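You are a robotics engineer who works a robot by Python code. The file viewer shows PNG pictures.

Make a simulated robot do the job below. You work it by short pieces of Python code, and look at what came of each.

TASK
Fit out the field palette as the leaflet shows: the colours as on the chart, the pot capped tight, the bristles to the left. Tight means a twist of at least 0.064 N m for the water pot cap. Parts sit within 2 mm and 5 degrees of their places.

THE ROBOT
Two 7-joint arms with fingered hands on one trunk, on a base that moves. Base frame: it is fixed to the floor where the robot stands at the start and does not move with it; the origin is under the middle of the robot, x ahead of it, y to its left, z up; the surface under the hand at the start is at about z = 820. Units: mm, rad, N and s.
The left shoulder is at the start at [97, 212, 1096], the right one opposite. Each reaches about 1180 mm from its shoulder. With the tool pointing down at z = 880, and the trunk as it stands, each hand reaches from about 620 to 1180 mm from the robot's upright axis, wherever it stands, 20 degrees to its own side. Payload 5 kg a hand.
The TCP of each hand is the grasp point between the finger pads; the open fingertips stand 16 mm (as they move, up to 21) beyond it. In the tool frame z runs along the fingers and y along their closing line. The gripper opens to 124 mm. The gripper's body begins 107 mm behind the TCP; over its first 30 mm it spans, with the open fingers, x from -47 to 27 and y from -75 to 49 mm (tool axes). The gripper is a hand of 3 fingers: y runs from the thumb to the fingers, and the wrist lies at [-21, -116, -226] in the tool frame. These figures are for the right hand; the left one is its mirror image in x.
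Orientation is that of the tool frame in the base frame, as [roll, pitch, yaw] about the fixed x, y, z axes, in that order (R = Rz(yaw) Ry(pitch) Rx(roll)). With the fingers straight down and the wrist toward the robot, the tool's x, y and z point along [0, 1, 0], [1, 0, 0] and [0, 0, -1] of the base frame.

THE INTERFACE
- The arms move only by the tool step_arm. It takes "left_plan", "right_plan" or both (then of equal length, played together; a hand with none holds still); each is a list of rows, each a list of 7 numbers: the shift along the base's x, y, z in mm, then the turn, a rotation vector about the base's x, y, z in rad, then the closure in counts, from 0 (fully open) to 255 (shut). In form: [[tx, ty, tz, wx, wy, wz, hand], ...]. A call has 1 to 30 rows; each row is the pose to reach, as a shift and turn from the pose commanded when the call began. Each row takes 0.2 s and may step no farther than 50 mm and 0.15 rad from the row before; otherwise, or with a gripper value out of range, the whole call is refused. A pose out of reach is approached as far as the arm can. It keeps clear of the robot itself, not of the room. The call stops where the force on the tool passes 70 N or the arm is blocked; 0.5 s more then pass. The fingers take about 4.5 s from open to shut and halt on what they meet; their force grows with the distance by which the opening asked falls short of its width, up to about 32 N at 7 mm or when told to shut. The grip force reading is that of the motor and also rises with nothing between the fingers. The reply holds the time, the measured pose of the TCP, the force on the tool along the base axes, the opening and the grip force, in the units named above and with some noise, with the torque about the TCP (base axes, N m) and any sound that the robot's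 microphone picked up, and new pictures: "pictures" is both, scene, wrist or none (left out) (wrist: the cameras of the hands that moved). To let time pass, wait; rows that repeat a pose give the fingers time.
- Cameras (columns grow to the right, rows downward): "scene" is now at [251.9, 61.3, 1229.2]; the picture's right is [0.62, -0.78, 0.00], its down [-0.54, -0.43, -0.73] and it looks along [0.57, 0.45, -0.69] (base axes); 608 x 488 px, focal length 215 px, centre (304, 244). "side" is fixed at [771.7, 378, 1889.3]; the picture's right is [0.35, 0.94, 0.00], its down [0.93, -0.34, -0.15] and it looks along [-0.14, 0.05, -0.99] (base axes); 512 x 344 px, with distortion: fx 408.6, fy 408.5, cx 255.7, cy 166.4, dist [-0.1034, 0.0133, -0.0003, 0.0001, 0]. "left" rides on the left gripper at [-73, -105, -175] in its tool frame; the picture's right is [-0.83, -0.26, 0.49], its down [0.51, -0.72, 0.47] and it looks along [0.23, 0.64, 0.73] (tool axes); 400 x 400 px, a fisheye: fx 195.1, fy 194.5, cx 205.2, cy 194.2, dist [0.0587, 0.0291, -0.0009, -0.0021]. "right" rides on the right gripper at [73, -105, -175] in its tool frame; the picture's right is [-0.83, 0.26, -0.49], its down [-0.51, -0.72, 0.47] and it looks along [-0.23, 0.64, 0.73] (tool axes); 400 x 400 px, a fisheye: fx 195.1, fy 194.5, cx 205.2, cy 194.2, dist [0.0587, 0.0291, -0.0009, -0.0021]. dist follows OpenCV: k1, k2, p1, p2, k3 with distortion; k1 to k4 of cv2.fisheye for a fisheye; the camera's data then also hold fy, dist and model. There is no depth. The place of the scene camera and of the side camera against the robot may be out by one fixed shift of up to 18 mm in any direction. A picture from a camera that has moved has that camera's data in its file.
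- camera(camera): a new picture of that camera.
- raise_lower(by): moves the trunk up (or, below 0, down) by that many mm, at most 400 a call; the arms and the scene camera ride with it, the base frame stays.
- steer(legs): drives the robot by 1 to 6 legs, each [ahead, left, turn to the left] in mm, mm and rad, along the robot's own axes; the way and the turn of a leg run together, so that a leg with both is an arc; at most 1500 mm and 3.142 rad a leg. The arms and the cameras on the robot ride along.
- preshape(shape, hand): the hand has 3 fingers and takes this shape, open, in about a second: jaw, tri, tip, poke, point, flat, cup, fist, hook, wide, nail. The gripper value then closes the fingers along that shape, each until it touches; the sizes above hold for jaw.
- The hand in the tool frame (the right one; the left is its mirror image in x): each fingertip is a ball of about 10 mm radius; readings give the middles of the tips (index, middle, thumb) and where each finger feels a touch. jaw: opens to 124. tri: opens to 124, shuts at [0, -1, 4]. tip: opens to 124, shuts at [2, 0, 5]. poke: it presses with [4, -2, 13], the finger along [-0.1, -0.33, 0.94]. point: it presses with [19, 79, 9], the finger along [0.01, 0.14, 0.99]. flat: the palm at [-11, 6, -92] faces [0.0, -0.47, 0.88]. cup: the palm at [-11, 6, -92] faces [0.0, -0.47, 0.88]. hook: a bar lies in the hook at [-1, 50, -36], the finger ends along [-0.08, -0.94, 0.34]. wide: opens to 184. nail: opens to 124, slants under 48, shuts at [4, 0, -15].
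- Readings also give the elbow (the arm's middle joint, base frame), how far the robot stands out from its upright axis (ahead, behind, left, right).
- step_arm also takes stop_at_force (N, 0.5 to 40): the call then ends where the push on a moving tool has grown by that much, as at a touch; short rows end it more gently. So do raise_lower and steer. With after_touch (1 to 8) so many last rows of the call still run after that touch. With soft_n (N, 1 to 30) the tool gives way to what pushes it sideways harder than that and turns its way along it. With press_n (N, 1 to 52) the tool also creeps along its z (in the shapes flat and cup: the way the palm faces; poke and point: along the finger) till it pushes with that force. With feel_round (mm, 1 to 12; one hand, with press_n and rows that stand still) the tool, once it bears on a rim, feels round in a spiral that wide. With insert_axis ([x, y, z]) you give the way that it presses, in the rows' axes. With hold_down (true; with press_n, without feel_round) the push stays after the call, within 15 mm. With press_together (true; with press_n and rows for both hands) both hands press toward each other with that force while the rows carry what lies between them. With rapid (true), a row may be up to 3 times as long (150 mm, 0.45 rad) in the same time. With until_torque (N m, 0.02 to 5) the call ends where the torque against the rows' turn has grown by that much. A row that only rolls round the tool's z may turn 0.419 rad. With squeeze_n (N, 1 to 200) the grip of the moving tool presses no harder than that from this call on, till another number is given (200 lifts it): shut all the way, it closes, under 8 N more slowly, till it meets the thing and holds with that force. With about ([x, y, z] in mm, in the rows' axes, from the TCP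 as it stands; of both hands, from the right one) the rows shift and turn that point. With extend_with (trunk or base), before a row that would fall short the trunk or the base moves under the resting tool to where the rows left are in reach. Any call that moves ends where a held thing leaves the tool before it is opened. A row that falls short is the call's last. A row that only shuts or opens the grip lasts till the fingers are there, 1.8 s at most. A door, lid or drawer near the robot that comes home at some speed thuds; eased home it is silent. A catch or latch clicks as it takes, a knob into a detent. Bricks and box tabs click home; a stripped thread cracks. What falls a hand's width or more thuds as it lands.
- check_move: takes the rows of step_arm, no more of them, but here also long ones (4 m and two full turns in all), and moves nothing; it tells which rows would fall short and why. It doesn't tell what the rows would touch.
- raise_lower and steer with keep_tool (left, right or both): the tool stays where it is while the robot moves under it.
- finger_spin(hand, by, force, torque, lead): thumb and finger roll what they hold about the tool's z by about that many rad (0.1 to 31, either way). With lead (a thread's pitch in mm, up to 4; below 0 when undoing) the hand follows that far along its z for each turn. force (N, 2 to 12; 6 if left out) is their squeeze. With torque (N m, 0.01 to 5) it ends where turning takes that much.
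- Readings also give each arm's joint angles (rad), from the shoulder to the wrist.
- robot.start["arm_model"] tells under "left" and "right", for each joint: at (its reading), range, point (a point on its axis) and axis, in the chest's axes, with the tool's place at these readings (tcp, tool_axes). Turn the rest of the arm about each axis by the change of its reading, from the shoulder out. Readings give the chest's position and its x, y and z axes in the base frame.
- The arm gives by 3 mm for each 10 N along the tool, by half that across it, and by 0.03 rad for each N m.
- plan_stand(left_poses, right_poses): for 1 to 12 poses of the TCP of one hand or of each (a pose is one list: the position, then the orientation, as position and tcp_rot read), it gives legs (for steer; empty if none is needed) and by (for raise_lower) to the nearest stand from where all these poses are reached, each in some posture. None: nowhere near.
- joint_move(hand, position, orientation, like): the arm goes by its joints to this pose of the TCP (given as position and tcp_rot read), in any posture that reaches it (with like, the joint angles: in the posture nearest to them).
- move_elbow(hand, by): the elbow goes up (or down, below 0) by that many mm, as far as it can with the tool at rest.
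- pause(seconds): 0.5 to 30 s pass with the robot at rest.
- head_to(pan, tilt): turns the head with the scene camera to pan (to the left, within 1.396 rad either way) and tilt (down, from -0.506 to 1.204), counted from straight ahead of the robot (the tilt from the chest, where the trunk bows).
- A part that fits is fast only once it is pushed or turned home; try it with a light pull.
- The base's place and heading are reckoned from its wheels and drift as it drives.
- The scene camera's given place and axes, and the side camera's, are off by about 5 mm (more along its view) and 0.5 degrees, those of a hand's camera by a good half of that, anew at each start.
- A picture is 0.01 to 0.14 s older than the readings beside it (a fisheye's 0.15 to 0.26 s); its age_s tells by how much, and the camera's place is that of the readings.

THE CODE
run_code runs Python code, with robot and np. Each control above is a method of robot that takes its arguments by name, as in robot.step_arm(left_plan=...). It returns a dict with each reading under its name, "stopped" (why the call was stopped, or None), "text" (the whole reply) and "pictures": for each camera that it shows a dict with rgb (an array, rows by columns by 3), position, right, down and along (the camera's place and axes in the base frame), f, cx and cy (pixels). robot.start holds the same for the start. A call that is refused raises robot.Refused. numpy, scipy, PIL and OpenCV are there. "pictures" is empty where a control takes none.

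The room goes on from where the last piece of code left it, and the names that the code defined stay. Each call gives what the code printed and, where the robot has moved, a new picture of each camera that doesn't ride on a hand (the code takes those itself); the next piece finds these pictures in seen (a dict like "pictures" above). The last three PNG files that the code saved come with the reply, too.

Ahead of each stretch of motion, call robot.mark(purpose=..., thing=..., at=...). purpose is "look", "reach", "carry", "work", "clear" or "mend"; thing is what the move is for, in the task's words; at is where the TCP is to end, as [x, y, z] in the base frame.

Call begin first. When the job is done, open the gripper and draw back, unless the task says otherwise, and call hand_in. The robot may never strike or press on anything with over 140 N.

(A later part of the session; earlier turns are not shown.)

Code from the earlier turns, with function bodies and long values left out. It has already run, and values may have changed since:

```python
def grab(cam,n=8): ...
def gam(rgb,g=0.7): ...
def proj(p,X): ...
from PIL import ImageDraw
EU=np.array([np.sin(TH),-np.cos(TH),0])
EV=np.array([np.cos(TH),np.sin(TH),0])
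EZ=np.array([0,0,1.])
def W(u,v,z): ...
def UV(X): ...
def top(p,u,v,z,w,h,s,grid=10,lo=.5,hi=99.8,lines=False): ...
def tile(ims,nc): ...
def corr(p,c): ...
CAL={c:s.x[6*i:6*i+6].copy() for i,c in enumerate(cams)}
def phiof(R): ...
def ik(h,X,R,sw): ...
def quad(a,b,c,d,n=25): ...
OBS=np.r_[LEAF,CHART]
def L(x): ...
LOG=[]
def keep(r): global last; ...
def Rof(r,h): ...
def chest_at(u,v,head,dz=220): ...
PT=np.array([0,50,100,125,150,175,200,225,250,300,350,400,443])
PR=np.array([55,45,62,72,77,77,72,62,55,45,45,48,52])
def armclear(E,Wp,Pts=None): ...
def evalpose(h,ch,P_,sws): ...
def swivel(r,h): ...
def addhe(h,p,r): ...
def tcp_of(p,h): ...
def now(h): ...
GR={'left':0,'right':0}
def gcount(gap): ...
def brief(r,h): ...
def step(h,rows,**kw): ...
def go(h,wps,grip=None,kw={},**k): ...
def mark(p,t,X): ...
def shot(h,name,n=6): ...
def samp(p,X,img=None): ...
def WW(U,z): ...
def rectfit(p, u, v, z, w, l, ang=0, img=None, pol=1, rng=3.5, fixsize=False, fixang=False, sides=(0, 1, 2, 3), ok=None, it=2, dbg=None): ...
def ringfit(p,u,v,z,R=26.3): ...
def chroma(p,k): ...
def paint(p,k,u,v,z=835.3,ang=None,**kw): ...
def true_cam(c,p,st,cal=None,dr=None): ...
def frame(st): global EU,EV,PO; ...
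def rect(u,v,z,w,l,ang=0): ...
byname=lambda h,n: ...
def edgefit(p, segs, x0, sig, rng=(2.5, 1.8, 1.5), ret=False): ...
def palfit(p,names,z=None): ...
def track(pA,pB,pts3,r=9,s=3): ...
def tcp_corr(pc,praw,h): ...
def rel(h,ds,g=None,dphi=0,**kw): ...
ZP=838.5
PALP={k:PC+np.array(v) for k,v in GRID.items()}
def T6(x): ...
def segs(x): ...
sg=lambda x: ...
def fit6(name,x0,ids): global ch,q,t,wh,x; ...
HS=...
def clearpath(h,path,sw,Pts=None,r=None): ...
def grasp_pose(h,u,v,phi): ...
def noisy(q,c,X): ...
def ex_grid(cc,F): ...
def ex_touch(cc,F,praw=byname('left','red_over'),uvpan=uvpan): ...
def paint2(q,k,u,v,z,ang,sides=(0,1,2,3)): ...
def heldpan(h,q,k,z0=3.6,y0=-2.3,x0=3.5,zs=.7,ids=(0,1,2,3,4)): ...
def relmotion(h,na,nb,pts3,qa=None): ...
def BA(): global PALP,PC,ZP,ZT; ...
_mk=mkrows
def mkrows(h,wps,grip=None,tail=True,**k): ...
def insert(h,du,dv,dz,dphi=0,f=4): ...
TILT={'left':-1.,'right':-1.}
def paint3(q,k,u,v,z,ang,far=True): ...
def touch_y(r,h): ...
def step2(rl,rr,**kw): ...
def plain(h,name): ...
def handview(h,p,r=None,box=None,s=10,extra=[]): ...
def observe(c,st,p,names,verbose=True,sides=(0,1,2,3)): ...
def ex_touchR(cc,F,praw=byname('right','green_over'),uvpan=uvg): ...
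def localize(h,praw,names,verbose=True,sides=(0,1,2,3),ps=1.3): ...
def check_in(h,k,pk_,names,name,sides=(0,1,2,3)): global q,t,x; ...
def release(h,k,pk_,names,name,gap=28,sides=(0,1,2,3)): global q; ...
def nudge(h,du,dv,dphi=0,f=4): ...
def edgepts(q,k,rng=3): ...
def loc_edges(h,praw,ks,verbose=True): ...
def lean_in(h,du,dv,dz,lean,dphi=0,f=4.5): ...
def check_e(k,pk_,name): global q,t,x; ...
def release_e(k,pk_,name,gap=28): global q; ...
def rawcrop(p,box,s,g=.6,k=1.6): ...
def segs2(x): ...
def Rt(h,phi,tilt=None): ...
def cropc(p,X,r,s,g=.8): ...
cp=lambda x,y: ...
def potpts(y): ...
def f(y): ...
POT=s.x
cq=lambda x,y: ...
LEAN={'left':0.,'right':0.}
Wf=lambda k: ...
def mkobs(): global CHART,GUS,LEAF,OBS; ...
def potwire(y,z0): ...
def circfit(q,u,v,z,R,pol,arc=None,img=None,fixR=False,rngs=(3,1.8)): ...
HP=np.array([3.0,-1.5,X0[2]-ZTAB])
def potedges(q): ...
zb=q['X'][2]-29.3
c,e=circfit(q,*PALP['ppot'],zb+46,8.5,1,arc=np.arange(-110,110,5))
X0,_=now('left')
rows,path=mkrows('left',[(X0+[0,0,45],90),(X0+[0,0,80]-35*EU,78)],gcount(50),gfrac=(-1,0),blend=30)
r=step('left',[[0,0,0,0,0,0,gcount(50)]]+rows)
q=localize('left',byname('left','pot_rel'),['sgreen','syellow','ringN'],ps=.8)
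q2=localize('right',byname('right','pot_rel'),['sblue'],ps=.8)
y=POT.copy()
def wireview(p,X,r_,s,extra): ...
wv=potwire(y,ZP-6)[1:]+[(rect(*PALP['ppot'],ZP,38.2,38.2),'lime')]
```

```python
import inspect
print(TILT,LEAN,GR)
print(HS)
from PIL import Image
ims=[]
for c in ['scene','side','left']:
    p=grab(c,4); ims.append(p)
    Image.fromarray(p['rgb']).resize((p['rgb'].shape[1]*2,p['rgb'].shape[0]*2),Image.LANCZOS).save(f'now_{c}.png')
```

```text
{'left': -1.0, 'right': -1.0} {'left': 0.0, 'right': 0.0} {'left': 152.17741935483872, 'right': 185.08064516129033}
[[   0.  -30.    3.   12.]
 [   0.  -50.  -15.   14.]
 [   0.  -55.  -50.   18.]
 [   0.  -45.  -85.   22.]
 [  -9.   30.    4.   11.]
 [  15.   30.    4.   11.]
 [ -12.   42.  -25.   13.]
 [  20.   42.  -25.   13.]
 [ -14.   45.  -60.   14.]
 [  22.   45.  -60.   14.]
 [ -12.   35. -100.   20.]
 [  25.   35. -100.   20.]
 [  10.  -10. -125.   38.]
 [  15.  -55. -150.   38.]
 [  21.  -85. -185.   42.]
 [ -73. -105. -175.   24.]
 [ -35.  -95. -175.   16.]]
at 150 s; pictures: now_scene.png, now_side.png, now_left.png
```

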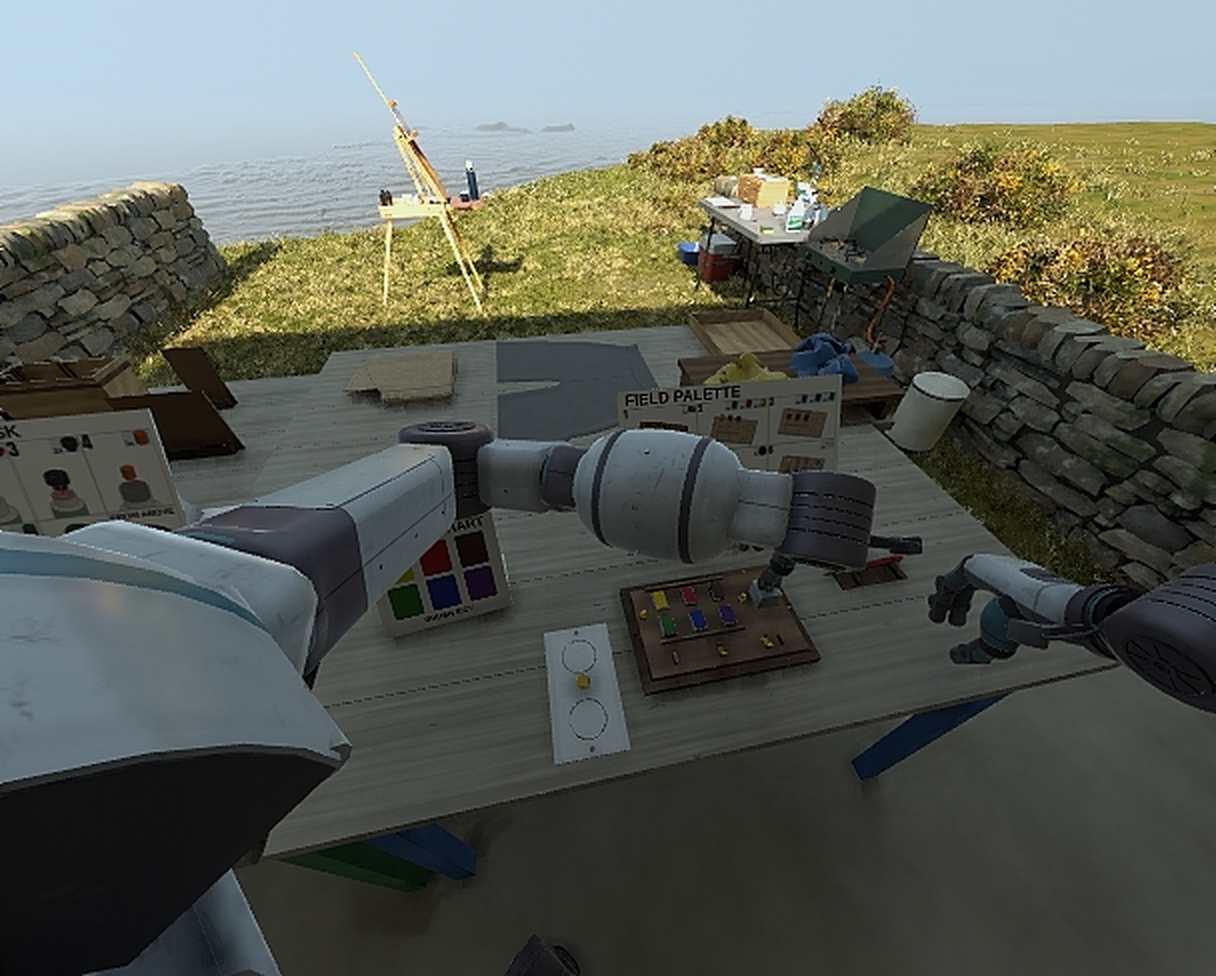

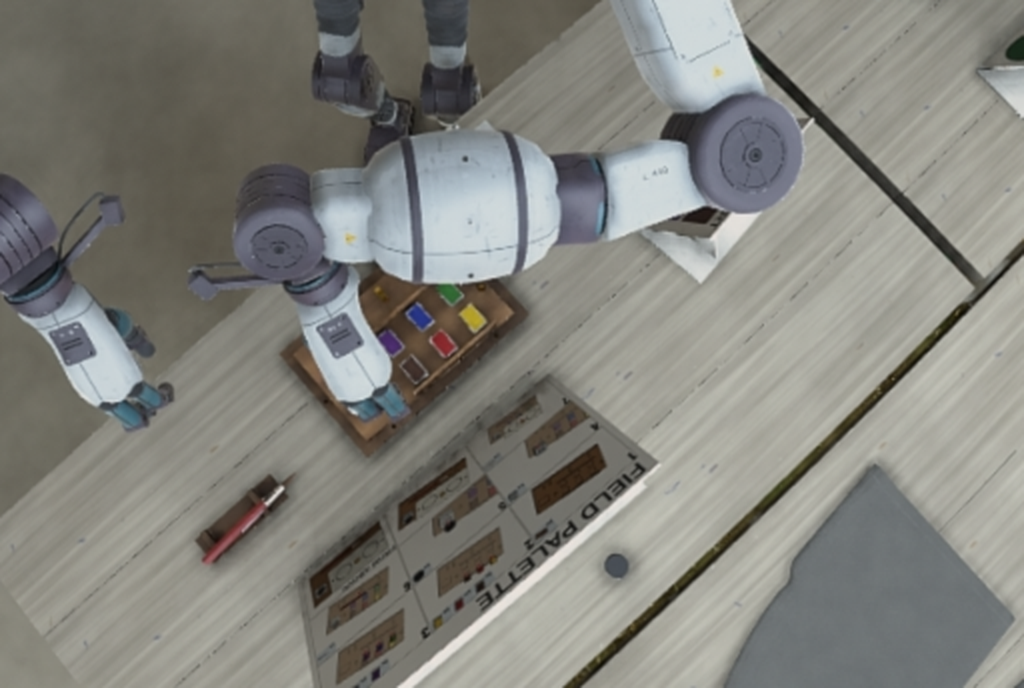

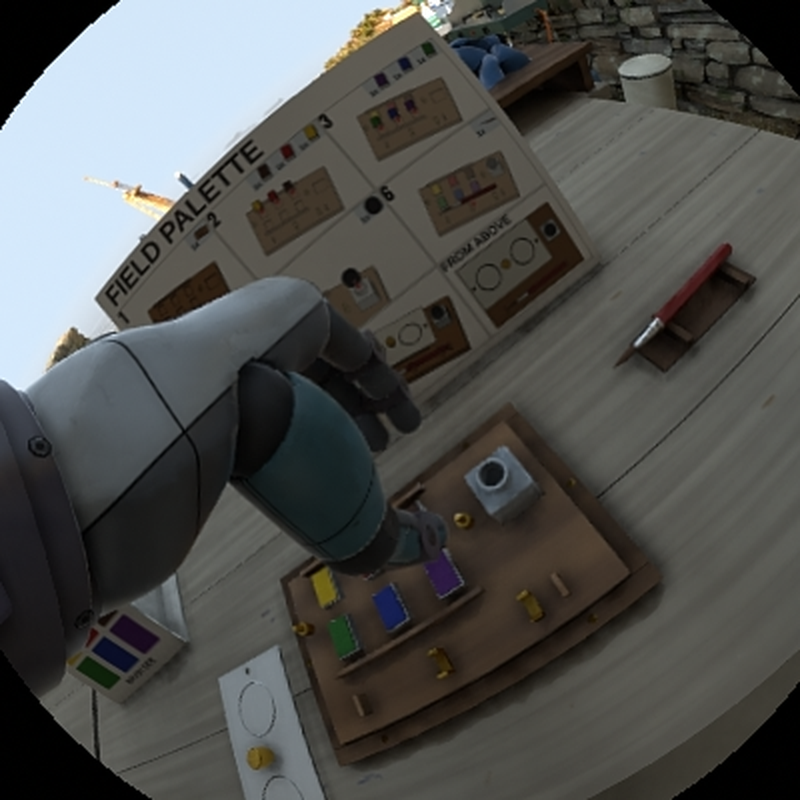

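```python
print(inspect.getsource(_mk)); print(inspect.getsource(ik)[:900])
print({k:v for k,v in last.items() if k not in ('pictures','text')})
print(UV(OBS).min(0) if False else np.array([UV(o) for o in OBS]).round()[::max(1,len(OBS)//25)], len(OBS))
print(PT,PR)
print([ (j['range']) for j in robot.start['arm_model']['left']['joints']] if 'joints' in robot.start['arm_model']['left'] else robot.start['arm_model']['left'])
```

```text
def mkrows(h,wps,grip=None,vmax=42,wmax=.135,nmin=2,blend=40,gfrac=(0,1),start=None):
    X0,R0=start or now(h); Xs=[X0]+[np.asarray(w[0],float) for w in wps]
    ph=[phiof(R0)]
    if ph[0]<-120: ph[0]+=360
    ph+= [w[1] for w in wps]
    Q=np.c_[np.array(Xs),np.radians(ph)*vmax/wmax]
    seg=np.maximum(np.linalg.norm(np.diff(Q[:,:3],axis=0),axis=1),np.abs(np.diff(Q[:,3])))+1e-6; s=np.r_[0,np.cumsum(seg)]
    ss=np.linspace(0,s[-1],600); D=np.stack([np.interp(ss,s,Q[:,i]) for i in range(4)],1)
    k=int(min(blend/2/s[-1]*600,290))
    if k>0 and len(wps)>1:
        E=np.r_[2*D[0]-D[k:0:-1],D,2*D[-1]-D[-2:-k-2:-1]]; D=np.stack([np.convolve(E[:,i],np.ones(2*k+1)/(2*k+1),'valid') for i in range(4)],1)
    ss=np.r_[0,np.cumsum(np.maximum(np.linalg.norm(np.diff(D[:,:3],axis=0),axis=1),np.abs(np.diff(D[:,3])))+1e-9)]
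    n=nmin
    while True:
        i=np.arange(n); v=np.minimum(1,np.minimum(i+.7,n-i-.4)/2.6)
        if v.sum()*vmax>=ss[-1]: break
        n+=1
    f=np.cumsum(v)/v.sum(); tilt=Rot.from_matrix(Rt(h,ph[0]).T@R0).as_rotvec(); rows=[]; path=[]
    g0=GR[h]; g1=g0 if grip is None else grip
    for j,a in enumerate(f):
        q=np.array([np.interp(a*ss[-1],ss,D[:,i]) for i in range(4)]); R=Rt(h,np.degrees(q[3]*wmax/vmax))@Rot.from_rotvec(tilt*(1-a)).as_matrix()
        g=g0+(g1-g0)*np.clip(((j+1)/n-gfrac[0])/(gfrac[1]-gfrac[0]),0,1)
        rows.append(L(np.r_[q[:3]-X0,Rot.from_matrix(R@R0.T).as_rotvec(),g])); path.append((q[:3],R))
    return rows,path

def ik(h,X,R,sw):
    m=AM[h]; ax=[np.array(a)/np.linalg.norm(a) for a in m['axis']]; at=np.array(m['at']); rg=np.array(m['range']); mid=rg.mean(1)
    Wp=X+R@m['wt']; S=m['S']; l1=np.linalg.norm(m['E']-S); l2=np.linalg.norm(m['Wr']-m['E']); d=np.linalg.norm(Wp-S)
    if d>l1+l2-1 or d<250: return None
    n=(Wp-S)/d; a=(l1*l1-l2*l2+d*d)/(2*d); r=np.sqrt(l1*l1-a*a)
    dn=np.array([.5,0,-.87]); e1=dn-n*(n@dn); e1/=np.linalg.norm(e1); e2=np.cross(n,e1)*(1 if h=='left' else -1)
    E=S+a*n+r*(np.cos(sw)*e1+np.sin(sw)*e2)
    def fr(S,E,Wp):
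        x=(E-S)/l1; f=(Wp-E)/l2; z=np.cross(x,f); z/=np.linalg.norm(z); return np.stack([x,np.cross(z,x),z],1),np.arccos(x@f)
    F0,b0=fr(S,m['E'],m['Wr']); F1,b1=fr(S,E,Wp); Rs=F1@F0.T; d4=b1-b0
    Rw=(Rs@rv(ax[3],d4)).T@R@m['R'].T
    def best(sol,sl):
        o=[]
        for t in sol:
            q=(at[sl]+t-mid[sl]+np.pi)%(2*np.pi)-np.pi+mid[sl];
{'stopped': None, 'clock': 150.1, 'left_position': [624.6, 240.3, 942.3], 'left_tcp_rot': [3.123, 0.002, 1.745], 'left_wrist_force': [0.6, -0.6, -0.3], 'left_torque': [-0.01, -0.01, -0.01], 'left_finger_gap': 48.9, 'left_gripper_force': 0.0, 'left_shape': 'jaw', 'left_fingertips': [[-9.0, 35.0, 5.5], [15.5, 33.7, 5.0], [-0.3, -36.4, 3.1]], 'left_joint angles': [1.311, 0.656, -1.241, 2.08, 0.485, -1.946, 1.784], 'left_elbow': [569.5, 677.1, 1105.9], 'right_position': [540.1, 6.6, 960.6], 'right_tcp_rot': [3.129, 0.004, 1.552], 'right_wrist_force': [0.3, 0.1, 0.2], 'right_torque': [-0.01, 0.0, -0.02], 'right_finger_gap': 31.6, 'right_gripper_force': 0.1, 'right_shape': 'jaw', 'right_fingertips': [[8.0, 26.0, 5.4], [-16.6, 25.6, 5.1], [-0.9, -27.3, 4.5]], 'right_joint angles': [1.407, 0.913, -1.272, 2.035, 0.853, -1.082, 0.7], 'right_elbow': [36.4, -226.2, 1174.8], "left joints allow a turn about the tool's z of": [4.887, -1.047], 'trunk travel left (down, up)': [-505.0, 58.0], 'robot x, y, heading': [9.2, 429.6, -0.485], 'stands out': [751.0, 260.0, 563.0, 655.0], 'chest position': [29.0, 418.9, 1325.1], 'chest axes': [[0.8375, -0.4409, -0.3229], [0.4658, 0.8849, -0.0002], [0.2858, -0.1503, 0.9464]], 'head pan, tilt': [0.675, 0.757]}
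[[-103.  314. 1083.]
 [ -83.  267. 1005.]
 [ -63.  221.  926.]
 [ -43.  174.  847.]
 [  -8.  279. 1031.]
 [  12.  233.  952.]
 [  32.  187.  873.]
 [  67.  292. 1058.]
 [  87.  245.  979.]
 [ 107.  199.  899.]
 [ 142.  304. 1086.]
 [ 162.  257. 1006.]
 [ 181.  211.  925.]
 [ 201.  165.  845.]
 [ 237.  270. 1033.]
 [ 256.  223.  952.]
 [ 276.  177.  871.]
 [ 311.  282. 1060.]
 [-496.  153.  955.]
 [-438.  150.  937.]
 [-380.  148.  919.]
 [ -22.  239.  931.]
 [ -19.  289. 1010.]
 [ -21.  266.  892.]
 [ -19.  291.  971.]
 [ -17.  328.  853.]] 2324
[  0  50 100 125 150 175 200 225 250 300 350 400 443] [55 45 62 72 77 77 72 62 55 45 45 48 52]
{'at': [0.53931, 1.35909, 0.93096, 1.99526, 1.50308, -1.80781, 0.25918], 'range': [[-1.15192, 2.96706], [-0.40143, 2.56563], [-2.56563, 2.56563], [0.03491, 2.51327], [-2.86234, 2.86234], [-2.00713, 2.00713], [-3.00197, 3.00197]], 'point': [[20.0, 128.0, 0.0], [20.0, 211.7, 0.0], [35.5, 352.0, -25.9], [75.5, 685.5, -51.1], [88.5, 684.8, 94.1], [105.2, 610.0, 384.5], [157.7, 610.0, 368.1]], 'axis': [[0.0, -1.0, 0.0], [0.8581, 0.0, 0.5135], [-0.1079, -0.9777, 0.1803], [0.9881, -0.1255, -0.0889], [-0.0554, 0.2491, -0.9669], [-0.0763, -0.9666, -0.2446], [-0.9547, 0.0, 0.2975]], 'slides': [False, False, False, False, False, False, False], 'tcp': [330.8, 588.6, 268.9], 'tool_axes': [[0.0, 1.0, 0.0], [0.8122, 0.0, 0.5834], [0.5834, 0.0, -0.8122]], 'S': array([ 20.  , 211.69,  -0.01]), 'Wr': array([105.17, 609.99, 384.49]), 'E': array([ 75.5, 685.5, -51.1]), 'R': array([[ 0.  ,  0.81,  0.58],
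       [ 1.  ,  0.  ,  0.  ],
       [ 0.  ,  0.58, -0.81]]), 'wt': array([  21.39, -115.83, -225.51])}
at 150 s; pictures: none, as the robot has not moved
```

```python
for r in LOG:
    if 'left_position' in r and 'chest position' in r:
        pass
prev=None
for r in LOG[-70:]:
    try:
        X=UV(np.array(r['left_position']))
        if prev is None or np.linalg.norm(X-prev)>25:
            print(r['clock'],X.round(),round(phiof(Rof(r,'left'))),swivel(r,'left')[1],UV(r['left_elbow']).round(),r['left_joint angles']); prev=X
    except Exception as e: print(e)
TILT['left']=0.
wps=[(W(-200,100,950),25),(W(-245,330,945),-12),(W(-120,420,925),-15),(W(-40,412,895),-15)]
rows,path=mkrows('left',wps,gcount(60),blend=160)
for sw in [45,55,66,80,95,110]:
    print(sw,end=' '); o=clearpath('left',path,sw)
o=clearpath('left',path,66); print(np.c_[np.array([np.r_[UV(X),phiof(R)] for X,R in path]),o].round())
print(robot.check_move(left_plan=rows)['text'])
```

```text
4.1 [-308.   47. 1132.] 68 54 [-508. -364. 1075.] [0.232, 0.995, 0.693, 2.082, 1.145, -1.656, 0.108]
8.0 [-427.  141. 1133.] 68 54 [-631. -267. 1076.] [0.229, 0.991, 0.688, 2.082, 1.14, -1.653, 0.106]
11.4 [-402.  -64.  882.] 62 54 [-496. -560.  932.] [-0.239, 0.328, 0.805, 2.375, 0.925, -1.44, -0.332]
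13.8 [-396.  -64.  837.] 61 56 [-483. -579.  927.] [-0.255, 0.286, 0.74, 2.321, 0.878, -1.351, -0.401]
16.2 [-327.  -66.  838.] 62 50 [-455. -571.  908.] [-0.211, 0.25, 0.6, 2.403, 0.726, -1.381, -0.288]
21.1 [-29.  39. 872.] 0 34 [-408. -237.  906.] [0.513, 0.482, -0.152, 2.032, 1.037, -1.606, -0.679]
35.2 [-205.   96.  868.] 23 44 [-488. -308.  923.] [0.281, 0.572, 0.227, 2.021, 1.072, -1.473, -0.627]
36.5 [-204.   96.  838.] 24 44 [-484. -327.  911.] [0.251, 0.539, 0.225, 1.998, 1.037, -1.421, -0.665]
41.5 [ 19.  40. 864.] -1 30 [-380. -235.  899.] [0.545, 0.429, -0.209, 1.986, 1.016, -1.545, -0.691]
48.3 [  8.  44. 894.] -1 32 [-384. -212.  912.] [0.595, 0.456, -0.218, 2.016, 1.03, -1.611, -0.63]
54.7 [-174.  298.  866.] -36 88 [-441.  -11. 1175.] [1.442, 0.836, -1.25, 0.993, 1.995, -1.496, -1.773]
56.2 [-171.  298.  840.] -36 88 [-430.   -8. 1166.] [1.415, 0.808, -1.243, 0.946, 1.983, -1.482, -1.806]
61.0 [-81.  43. 866.] 6 96 [-597. -113. 1204.] [1.243, 1.222, -1.34, 2.068, 1.405, -0.702, -0.34]
70.4 [-373.  310.  867.] -27 94 [-512.  -45. 1190.] [1.391, 1.004, -1.197, 0.836, 2.044, -1.566, -1.925]
71.8 [-371.  308.  838.] -27 96 [-504.  -46. 1180.] [1.356, 0.983, -1.187, 0.801, 2.046, -1.552, -1.969]
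77.5 [-241.  214.  912.] -15 96 [-588.  -96. 1223.] [1.335, 1.206, -1.211, 1.496, 2.053, -1.185, -1.361]
88.0 [-33.  -5. 860.] -3 92 [-568.  -94. 1180.] [1.236, 1.136, -1.358, 2.107, 1.375, -0.74, -0.375]
99.4 [-249.  338.  864.] 16 94 [-544.  -69. 1190.] [1.318, 1.073, -1.187, 1.213, 1.941, -0.944, -1.035]
100.8 [-250.  340.  839.] 16 94 [-540.  -72. 1177.] [1.283, 1.054, -1.178, 1.185, 1.943, -0.916, -1.07]
106.7 [ 18.  -3. 862.] -5 86 [-523.  -65. 1160.] [1.265, 1.014, -1.346, 2.035, 1.421, -0.813, -0.365]
111.6 [ 19.   7. 941.] 14 84 [-538.  -68. 1184.] [1.297, 1.061, -1.255, 2.213, 1.098, -0.916, 0.197]
114.7 [-11. -28. 941.] -14 82 [-540.  165. 1180.] [1.297, 1.063, -1.255, 2.213, 1.098, -0.915, 0.195]
118.7 [-213.  418.  893.] 33 106 [-673.  131. 1251.] [1.222, 1.386, -1.206, 1.58, 1.386, -0.606, 0.094]
121.5 [-213.  418.  851.] 33 108 [-662.  136. 1236.] [1.173, 1.349, -1.22, 1.536, 1.354, -0.545, 0.11]
126.2 [ 97.  25. 874.] 90 62 [-322.  104. 1070.] [1.26, 0.529, -1.276, 1.878, 0.426, -1.972, 1.95]
150.1 [ 60.  26. 942.] 78 66 [-366.  137. 1106.] [1.311, 0.656, -1.241, 2.08, 0.485, -1.946, 1.784]
45 20 rows; min hand clr, arm clr, joint margin, elbow z: [ 54.  29.  -2. 935.] [ 9 13  0  7]
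55 20 rows; min hand clr, arm clr, joint margin, elbow z: [ 54.  38.   2. 981.] [9 2 0 7]
66 20 rows; min hand clr, arm clr, joint margin, elbow z: [  54.   60.    8. 1041.] [9 3 0 8]
80 20 rows; min hand clr, arm clr, joint margin, elbow z: [  54.   86.   12. 1125.] [ 9 19  5  8]
95 20 rows; min hand clr, arm clr, joint margin, elbow z: [  54.   93.   12. 1213.] [ 9 19  5 19]
110 20 rows; min hand clr, arm clr, joint margin, elbow z: [  54.   98.   12. 1263.] [ 9 19  5 19]
20 rows; min hand clr, arm clr, joint margin, elbow z: [  54.   60.    8. 1041.] [9 3 0 8]
[[  50.   29.  943.   76.  130.   87.    8. 1105.]
 [  25.   36.  943.   71.  124.   79.   14. 1098.]
 [ -12.   47.  945.   64.  117.   68.   24. 1088.]
 [ -49.   57.  946.   56.  109.   60.   19. 1077.]
 [ -86.   68.  947.   48.  102.   81.   15. 1066.]
 [-123.   78.  948.   41.   96.  110.   12. 1055.]
 [-157.   92.  949.   33.   93.  122.   12. 1046.]
 [-185.  114.  949.   26.   88.  111.   17. 1041.]
 [-206.  146.  949.   18.   78.   95.   26. 1041.]
 [-217.  186.  948.   11.   54.   81.   38. 1045.]
 [-225.  226.  947.    5.   56.   74.   51. 1052.]
 [-232.  267.  946.   -2.   71.   77.   65. 1062.]
 [-230.  308.  944.   -8.   71.   89.   65. 1073.]
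 [-213.  345.  940.  -12.   65.   90.   63. 1086.]
 [-184.  374.  935.  -13.   58.   89.   63. 1097.]
 [-149.  395.  929.  -14.   62.   88.   65. 1106.]
 [-112.  408.  919.  -15.   77.   89.   68. 1114.]
 [ -73.  413.  907.  -15.   64.   94.   71. 1118.]
 [ -49.  413.  898.  -15.   59.   86.   73. 1119.]
 [ -40.  412.  895.  -15.   57.   78.   74. 1120.]]
every row is in reach
left fingertips at the last pose, as now bent (base frame): [[941.0, 439.0, 891.0], [966.0, 443.0, 891.0], [942.0, 511.0, 893.0]]
at 150 s; pictures: scene, side
```

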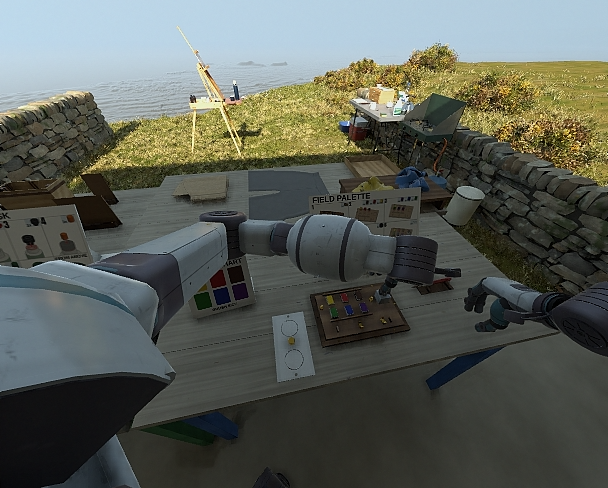

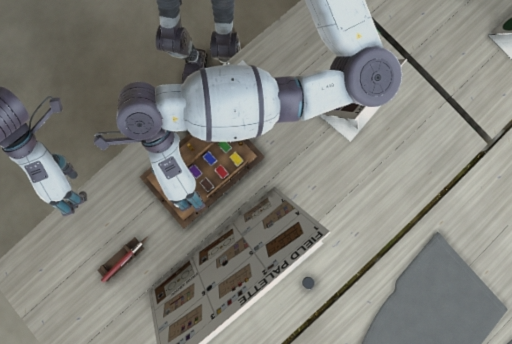

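```python
h='left'
mark('reach','water pot cap',W(-7,403.5,836))
r=keep(robot.preshape(shape='tip',hand='left')); GR[h]=0; brief(r,h)
wps=[(W(-200,100,950),25),(W(-245,330,945),-12),(W(-120,420,925),-15),(W(-18,408,875),-15)]
rows,path=mkrows(h,wps,gcount(48),blend=160,gfrac=(0,.6)); o=clearpath(h,path,80)
assert o[:,:2].min()>35
r=step(h,rows); print(swivel(r,h),r['left_joint angles'])
shot(h,'cap_hover'); p=plain(h,'cap_hover')
Image.fromarray(gam(p['rgb'])).resize((900,900),Image.LANCZOS).save('a.png')
top(p,-7,403.5,835,70,70,12).save('b.png')
```

```text
t=151.0 stop=None uv=[ 60.03  26.3  942.46] phi=78.22 tilt=[ 5.83 16.84] F=[-0.2, 0.1, 0.2] T=[0.01, 0.03, -0.02] gap=112.0 gf=0.0 tips=[[-1.4, 70.0, 3.9], [12.6, -3.7, -53.2], [0.1, -72.3, 2.2]] elbow=[-366.37  137.03 1105.9 ]
21 rows; min hand clr, arm clr, joint margin, elbow z: [  47.   62.   12. 1125.] [20 20  6  8]
t=156.1 stop=None uv=[-16.66 406.78 875.92] phi=-15.20 tilt=[6.23 2.85] F=[-0.2, 0.1, 0.2] T=[-0.07, -0.01, -0.02] gap=47.7 gf=0.1 tips=[[-0.8, 33.4, 5.6], [13.6, -4.4, -57.6], [0.3, -35.1, 2.8]] elbow=[-453.11  171.12 1175.3 ]
    left joints allow a turn about the tool's z of : [0.698, -3.665]
(np.float64(0.9334346773490566), 86) [1.412, 0.89, -1.18, 0.998, 1.894, -1.049, -1.103]
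at 156 s; pictures: scene, side, a.png, b.png
```

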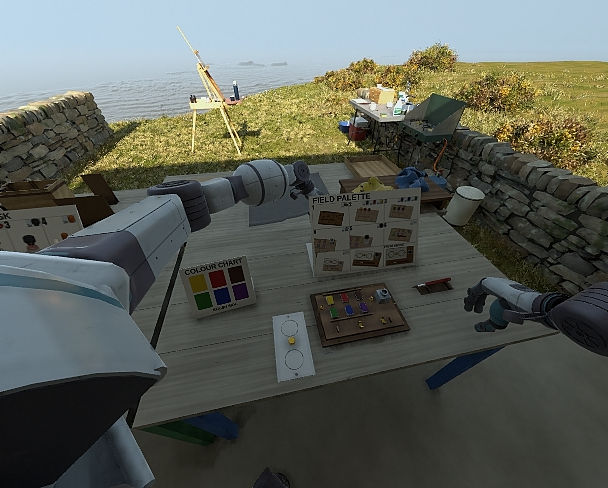

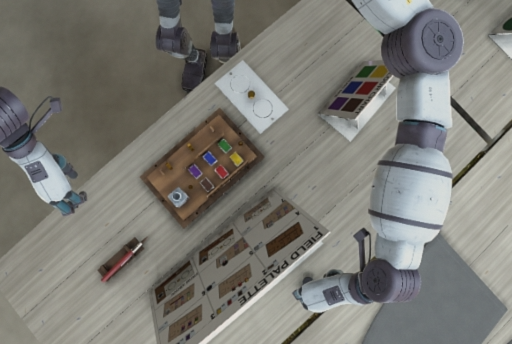

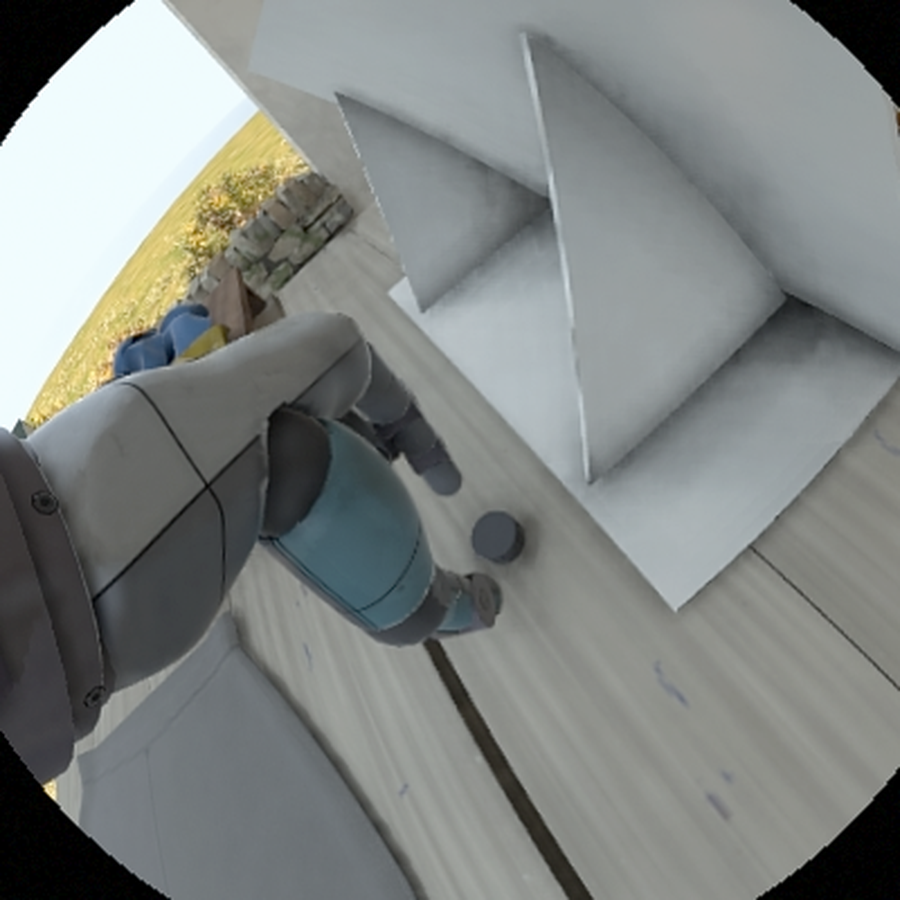

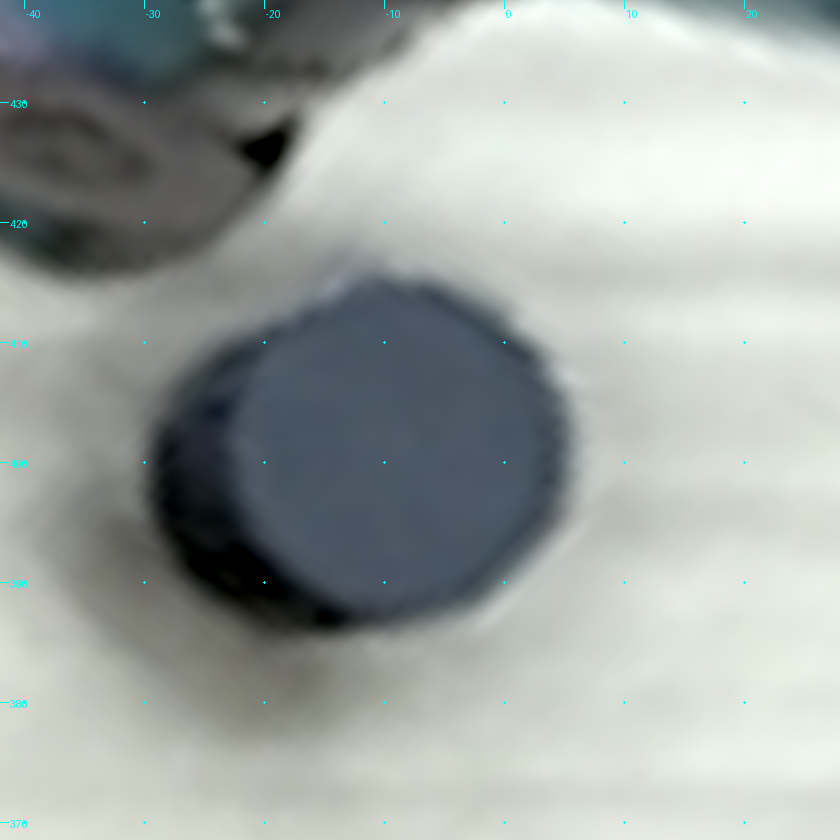

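```python
print(UV(p['position']),UV(p['X']),UV(last['left_position']))
for z in [833,835,837]:
    print(z,circfit(p,-8.5,401,z,14.3,1,arc=np.arange(-75,95,5)), circfit(p,-8.5,401,z,14.3,-1,arc=np.arange(150,250,5),fixR=True))
print('bottom',circfit(p,-7,402,820.3,14.3,1,arc=np.arange(130,275,5)),circfit(p,-7,402,820.3,14.3,1,arc=np.arange(130,275,5),fixR=True))
def circ(u,v,z,R): return [W(u+R*np.cos(a),v+R*np.sin(a),z) for a in np.linspace(0,6.28,40)]
wireview(p,W(-8,401,830),25,18,[(circ(-8,401.4,834.5,14.3),'yellow'),(circ(-8,401.4,820.3,14.3),'red')]).save('a.png')
PS=grab('side',8); PSC=grab('scene',8)
```

```text
[-136.8   362.62 1046.81] [-17.15 407.24 875.91] [-17.64 407.7  875.9 ]
833 (array([ -7.48, 401.2 ,  14.45]), 0.13825505496376778) (array([ -7.35, 401.74,  14.3 ]), 0.14090207364231588)
835 (array([ -8.69, 400.84,  14.32]), 0.14540124948880084) (array([ -8.41, 401.41,  14.3 ]), 0.13519201282806392)
837 (array([ -9.9 , 400.48,  14.18]), 0.15383263612796938) (array([ -9.48, 401.1 ,  14.3 ]), 0.1405675161759934)
bottom (array([ -7.85, 401.45,  14.36]), 0.12194960792241893) (array([ -7.91, 401.42,  14.3 ]), 0.1337342879639838)
at 156 s; pictures: a.png
```

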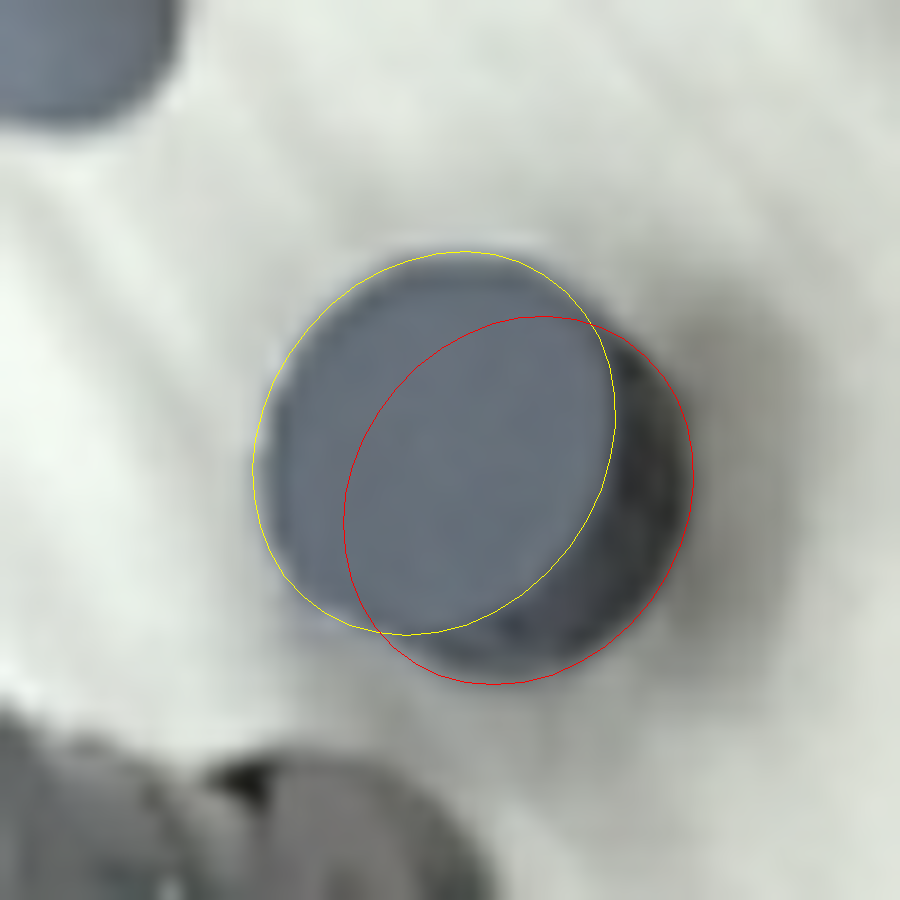

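```python
TILT['left']=-1.
R=Rt(h,-15); T=W(-7.8,401.3,836.3)-R@np.array([-.5,-.5,0])
rows,path=mkrows(h,[(T+[0,0,20],-15),(T,-15)],gcount(39),vmax=22,blend=16); o=clearpath(h,path,86)
r=step(h,rows,stop_at_force=3)
shot(h,'cap_down'); p=plain(h,'cap_down')
handview(h,p,extra=[(circ(-7.8,401.3,834,14.3),'red')]).save('a.png')
```

```text
5 rows; min hand clr, arm clr, joint margin, elbow z: [  44.   48.   69. 1157.] [4 4 4 4]
t=158.4 stop=None uv=[ -7.55 401.99 837.16] phi=-15.15 tilt=[14.37 -0.6 ] F=[-0.5, -0.4, 1.8] T=[0.05, 0.04, -0.04] gap=37.3 gf=0.0 tips=[[-1.3, 29.1, 5.0], [13.6, -4.4, -57.6], [-0.5, -29.1, 4.0]] elbow=[-442.17  165.35 1162.2 ]
    left_touch : [None, None, [-5.4, -35.2, 16.4]]
    left joints allow a turn about the tool's z of : [0.524, -3.491]
at 158 s; pictures: scene, side, a.png
```

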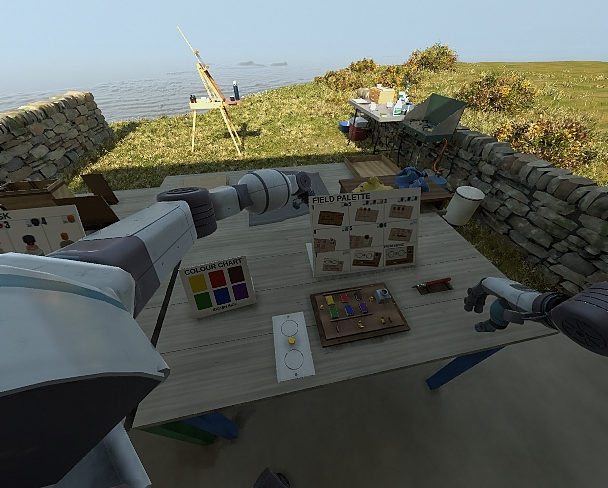

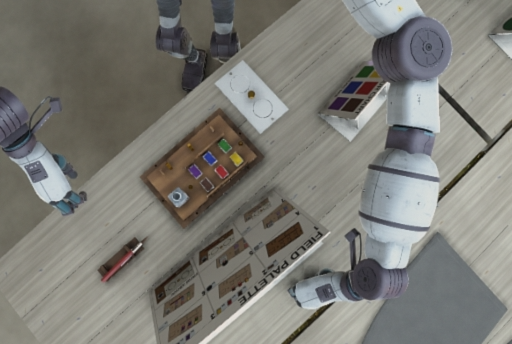

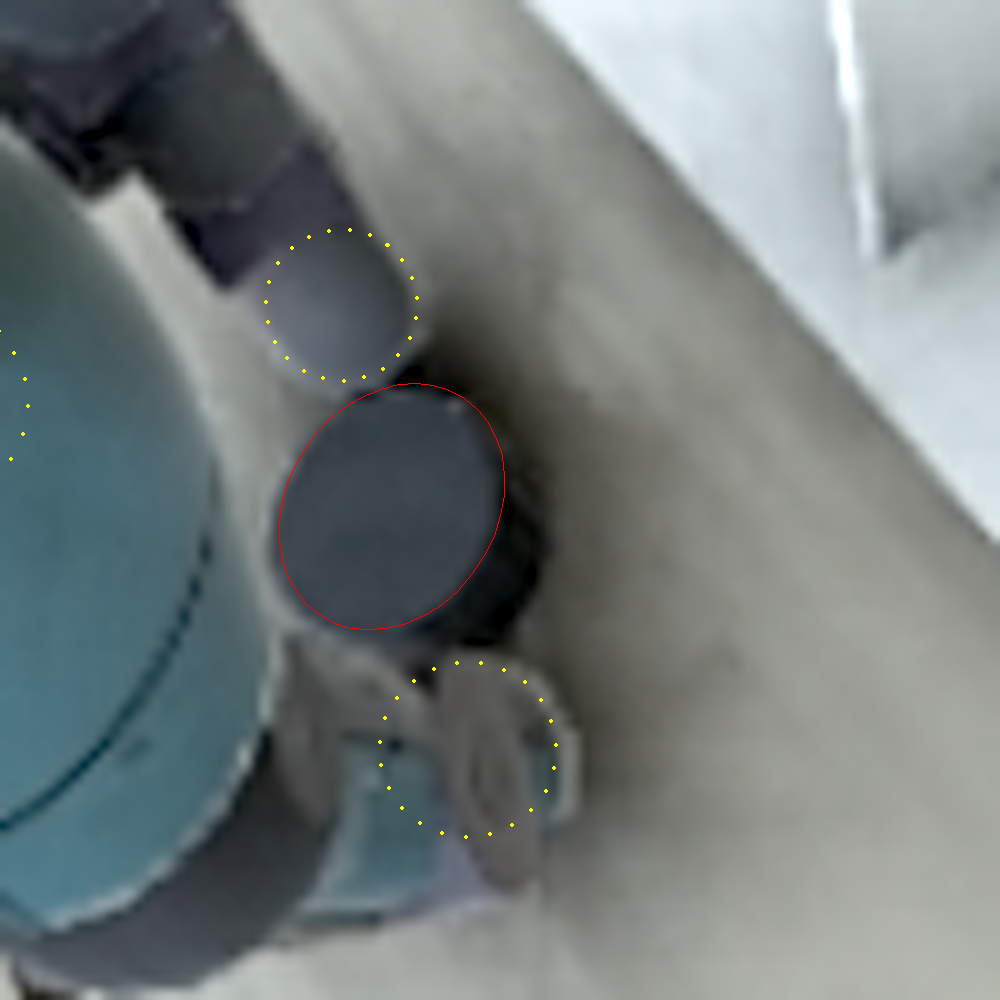

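```python
r=rel(h,[(0,0,0)],g=255,squeeze_n=8)
shot(h,'cap_grip'); p=plain(h,'cap_grip')
handview(h,p,extra=[(circ(-7.8,401.3,834,14.3),'red')]).save('a.png')
```

```text
t=160.0 stop=None uv=[ -8.09 402.05 837.11] phi=-15.16 tilt=[13.11 -0.22] F=[-0.3, 0.2, 1.9] T=[0.03, 0.02, -0.04] gap=21.8 gf=7.8 tips=[[-2.3, 21.0, 4.9], [12.7, -3.8, -65.2], [-0.3, -22.7, 4.5]] elbow=[-442.17  165.35 1162.2 ]
    left_mean force : [0.12, 0.83, 2.74]
    left_touch : [[0.3, 13.8, 5.9], None, [-0.1, -17.2, 7.1]]
    right_mean force : [-0.04, -0.19, 0.15]
    left joints allow a turn about the tool's z of : [0.524, -3.491]
at 160 s; pictures: scene, side, a.png
```

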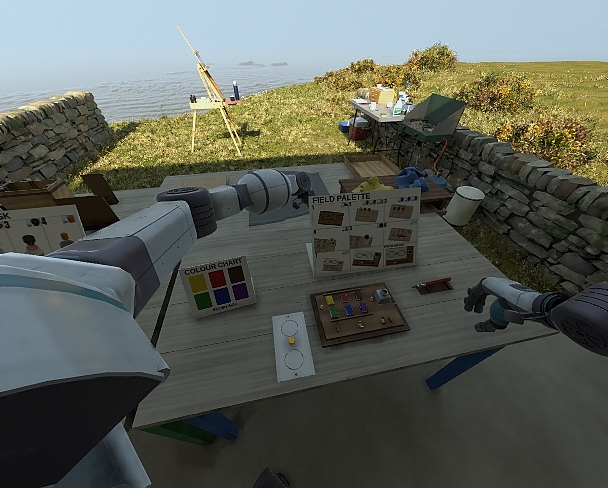

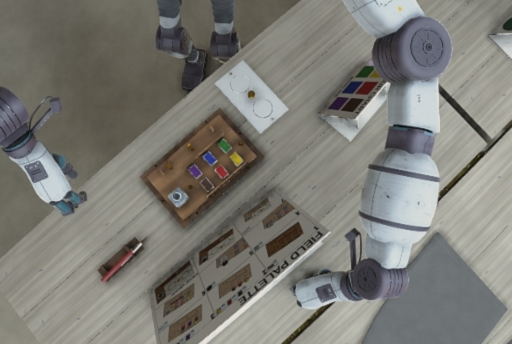

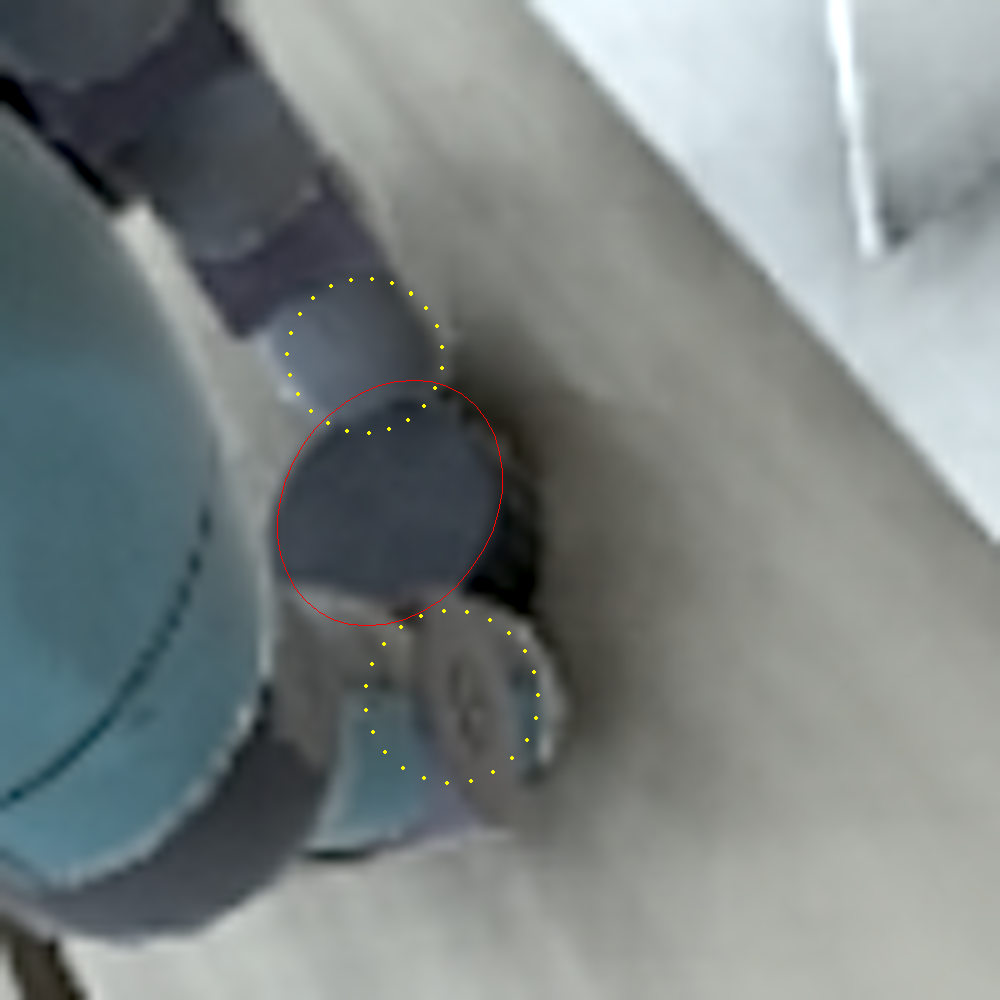

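```python
print([(r['clock'],r['left_finger_gap'],r['left_gripper_force']) for r in LOG if r.get('left_gripper_force',0)>2][::3])
mark('carry','water pot cap',W(93,24,886))
r=rel(h,[(0,0,3),(0,0,8),(-1,.3,14),(-2,.5,18)])
shot(h,'cap_lift'); p=plain(h,'cap_lift')
X,R=p['st']
def tcirc(p,c,z,Rr): return [p['X']+p['R']@np.array([c[0]+Rr*np.cos(a),c[1]+Rr*np.sin(a),z]) for a in np.linspace(0,6.28,40)]
p0=plain(h,'cap_grip'); p0=corr(byname(h,'cap_grip'),CAL[h]); p0['X'],p0['R']=tcp_of(byname(h,'cap_grip'),h); p0['st']=(p0['X'],p0['R'])
box=(185,205,245,265)
tile([handview(h,q,box=box,s=12,extra=[(tcirc(q,(-.6,-.6),3.1,14.3),'red'),(tcirc(q,(-.6,-.8),16.8,14.3),'lime')]) for q in (p0,p)],2).save('a.png')
```

```text
[(18.0, 17.9, 7.9), (23.9, 16.8, 8.0), (29.5, 14.8, 7.8), (41.5, 15.3, 5.9), (45.3, 16.6, 5.6), (61.0, 14.8, 6.0), (66.4, 30.7, 3.4), (79.4, 17.4, 6.2), (84.4, 18.2, 5.4), (91.5, 17.6, 5.7), (94.6, 17.7, 5.9), (108.9, 17.5, 6.5), (128.1, 30.6, 7.9), (160.0, 21.8, 7.8)]
t=161.2 stop=None uv=[-10.47 404.68 855.6 ] phi=-15.19 tilt=[14.33 -6.29] F=[-0.9, -0.2, -0.1] T=[-0.01, -0.01, 0.0] gap=21.4 gf=3.9 tips=[[-2.3, 22.3, 6.3], [13.5, -3.2, -67.4], [-0.3, -23.6, 4.3]] elbow=[-445.07  167.27 1168.2 ]
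    left_touch : [[0.0, 14.4, 4.9], None, [-0.1, -14.5, 5.0]]
    left joints allow a turn about the tool's z of : [0.698, -3.491]
at 161 s; pictures: scene, side, a.png
```

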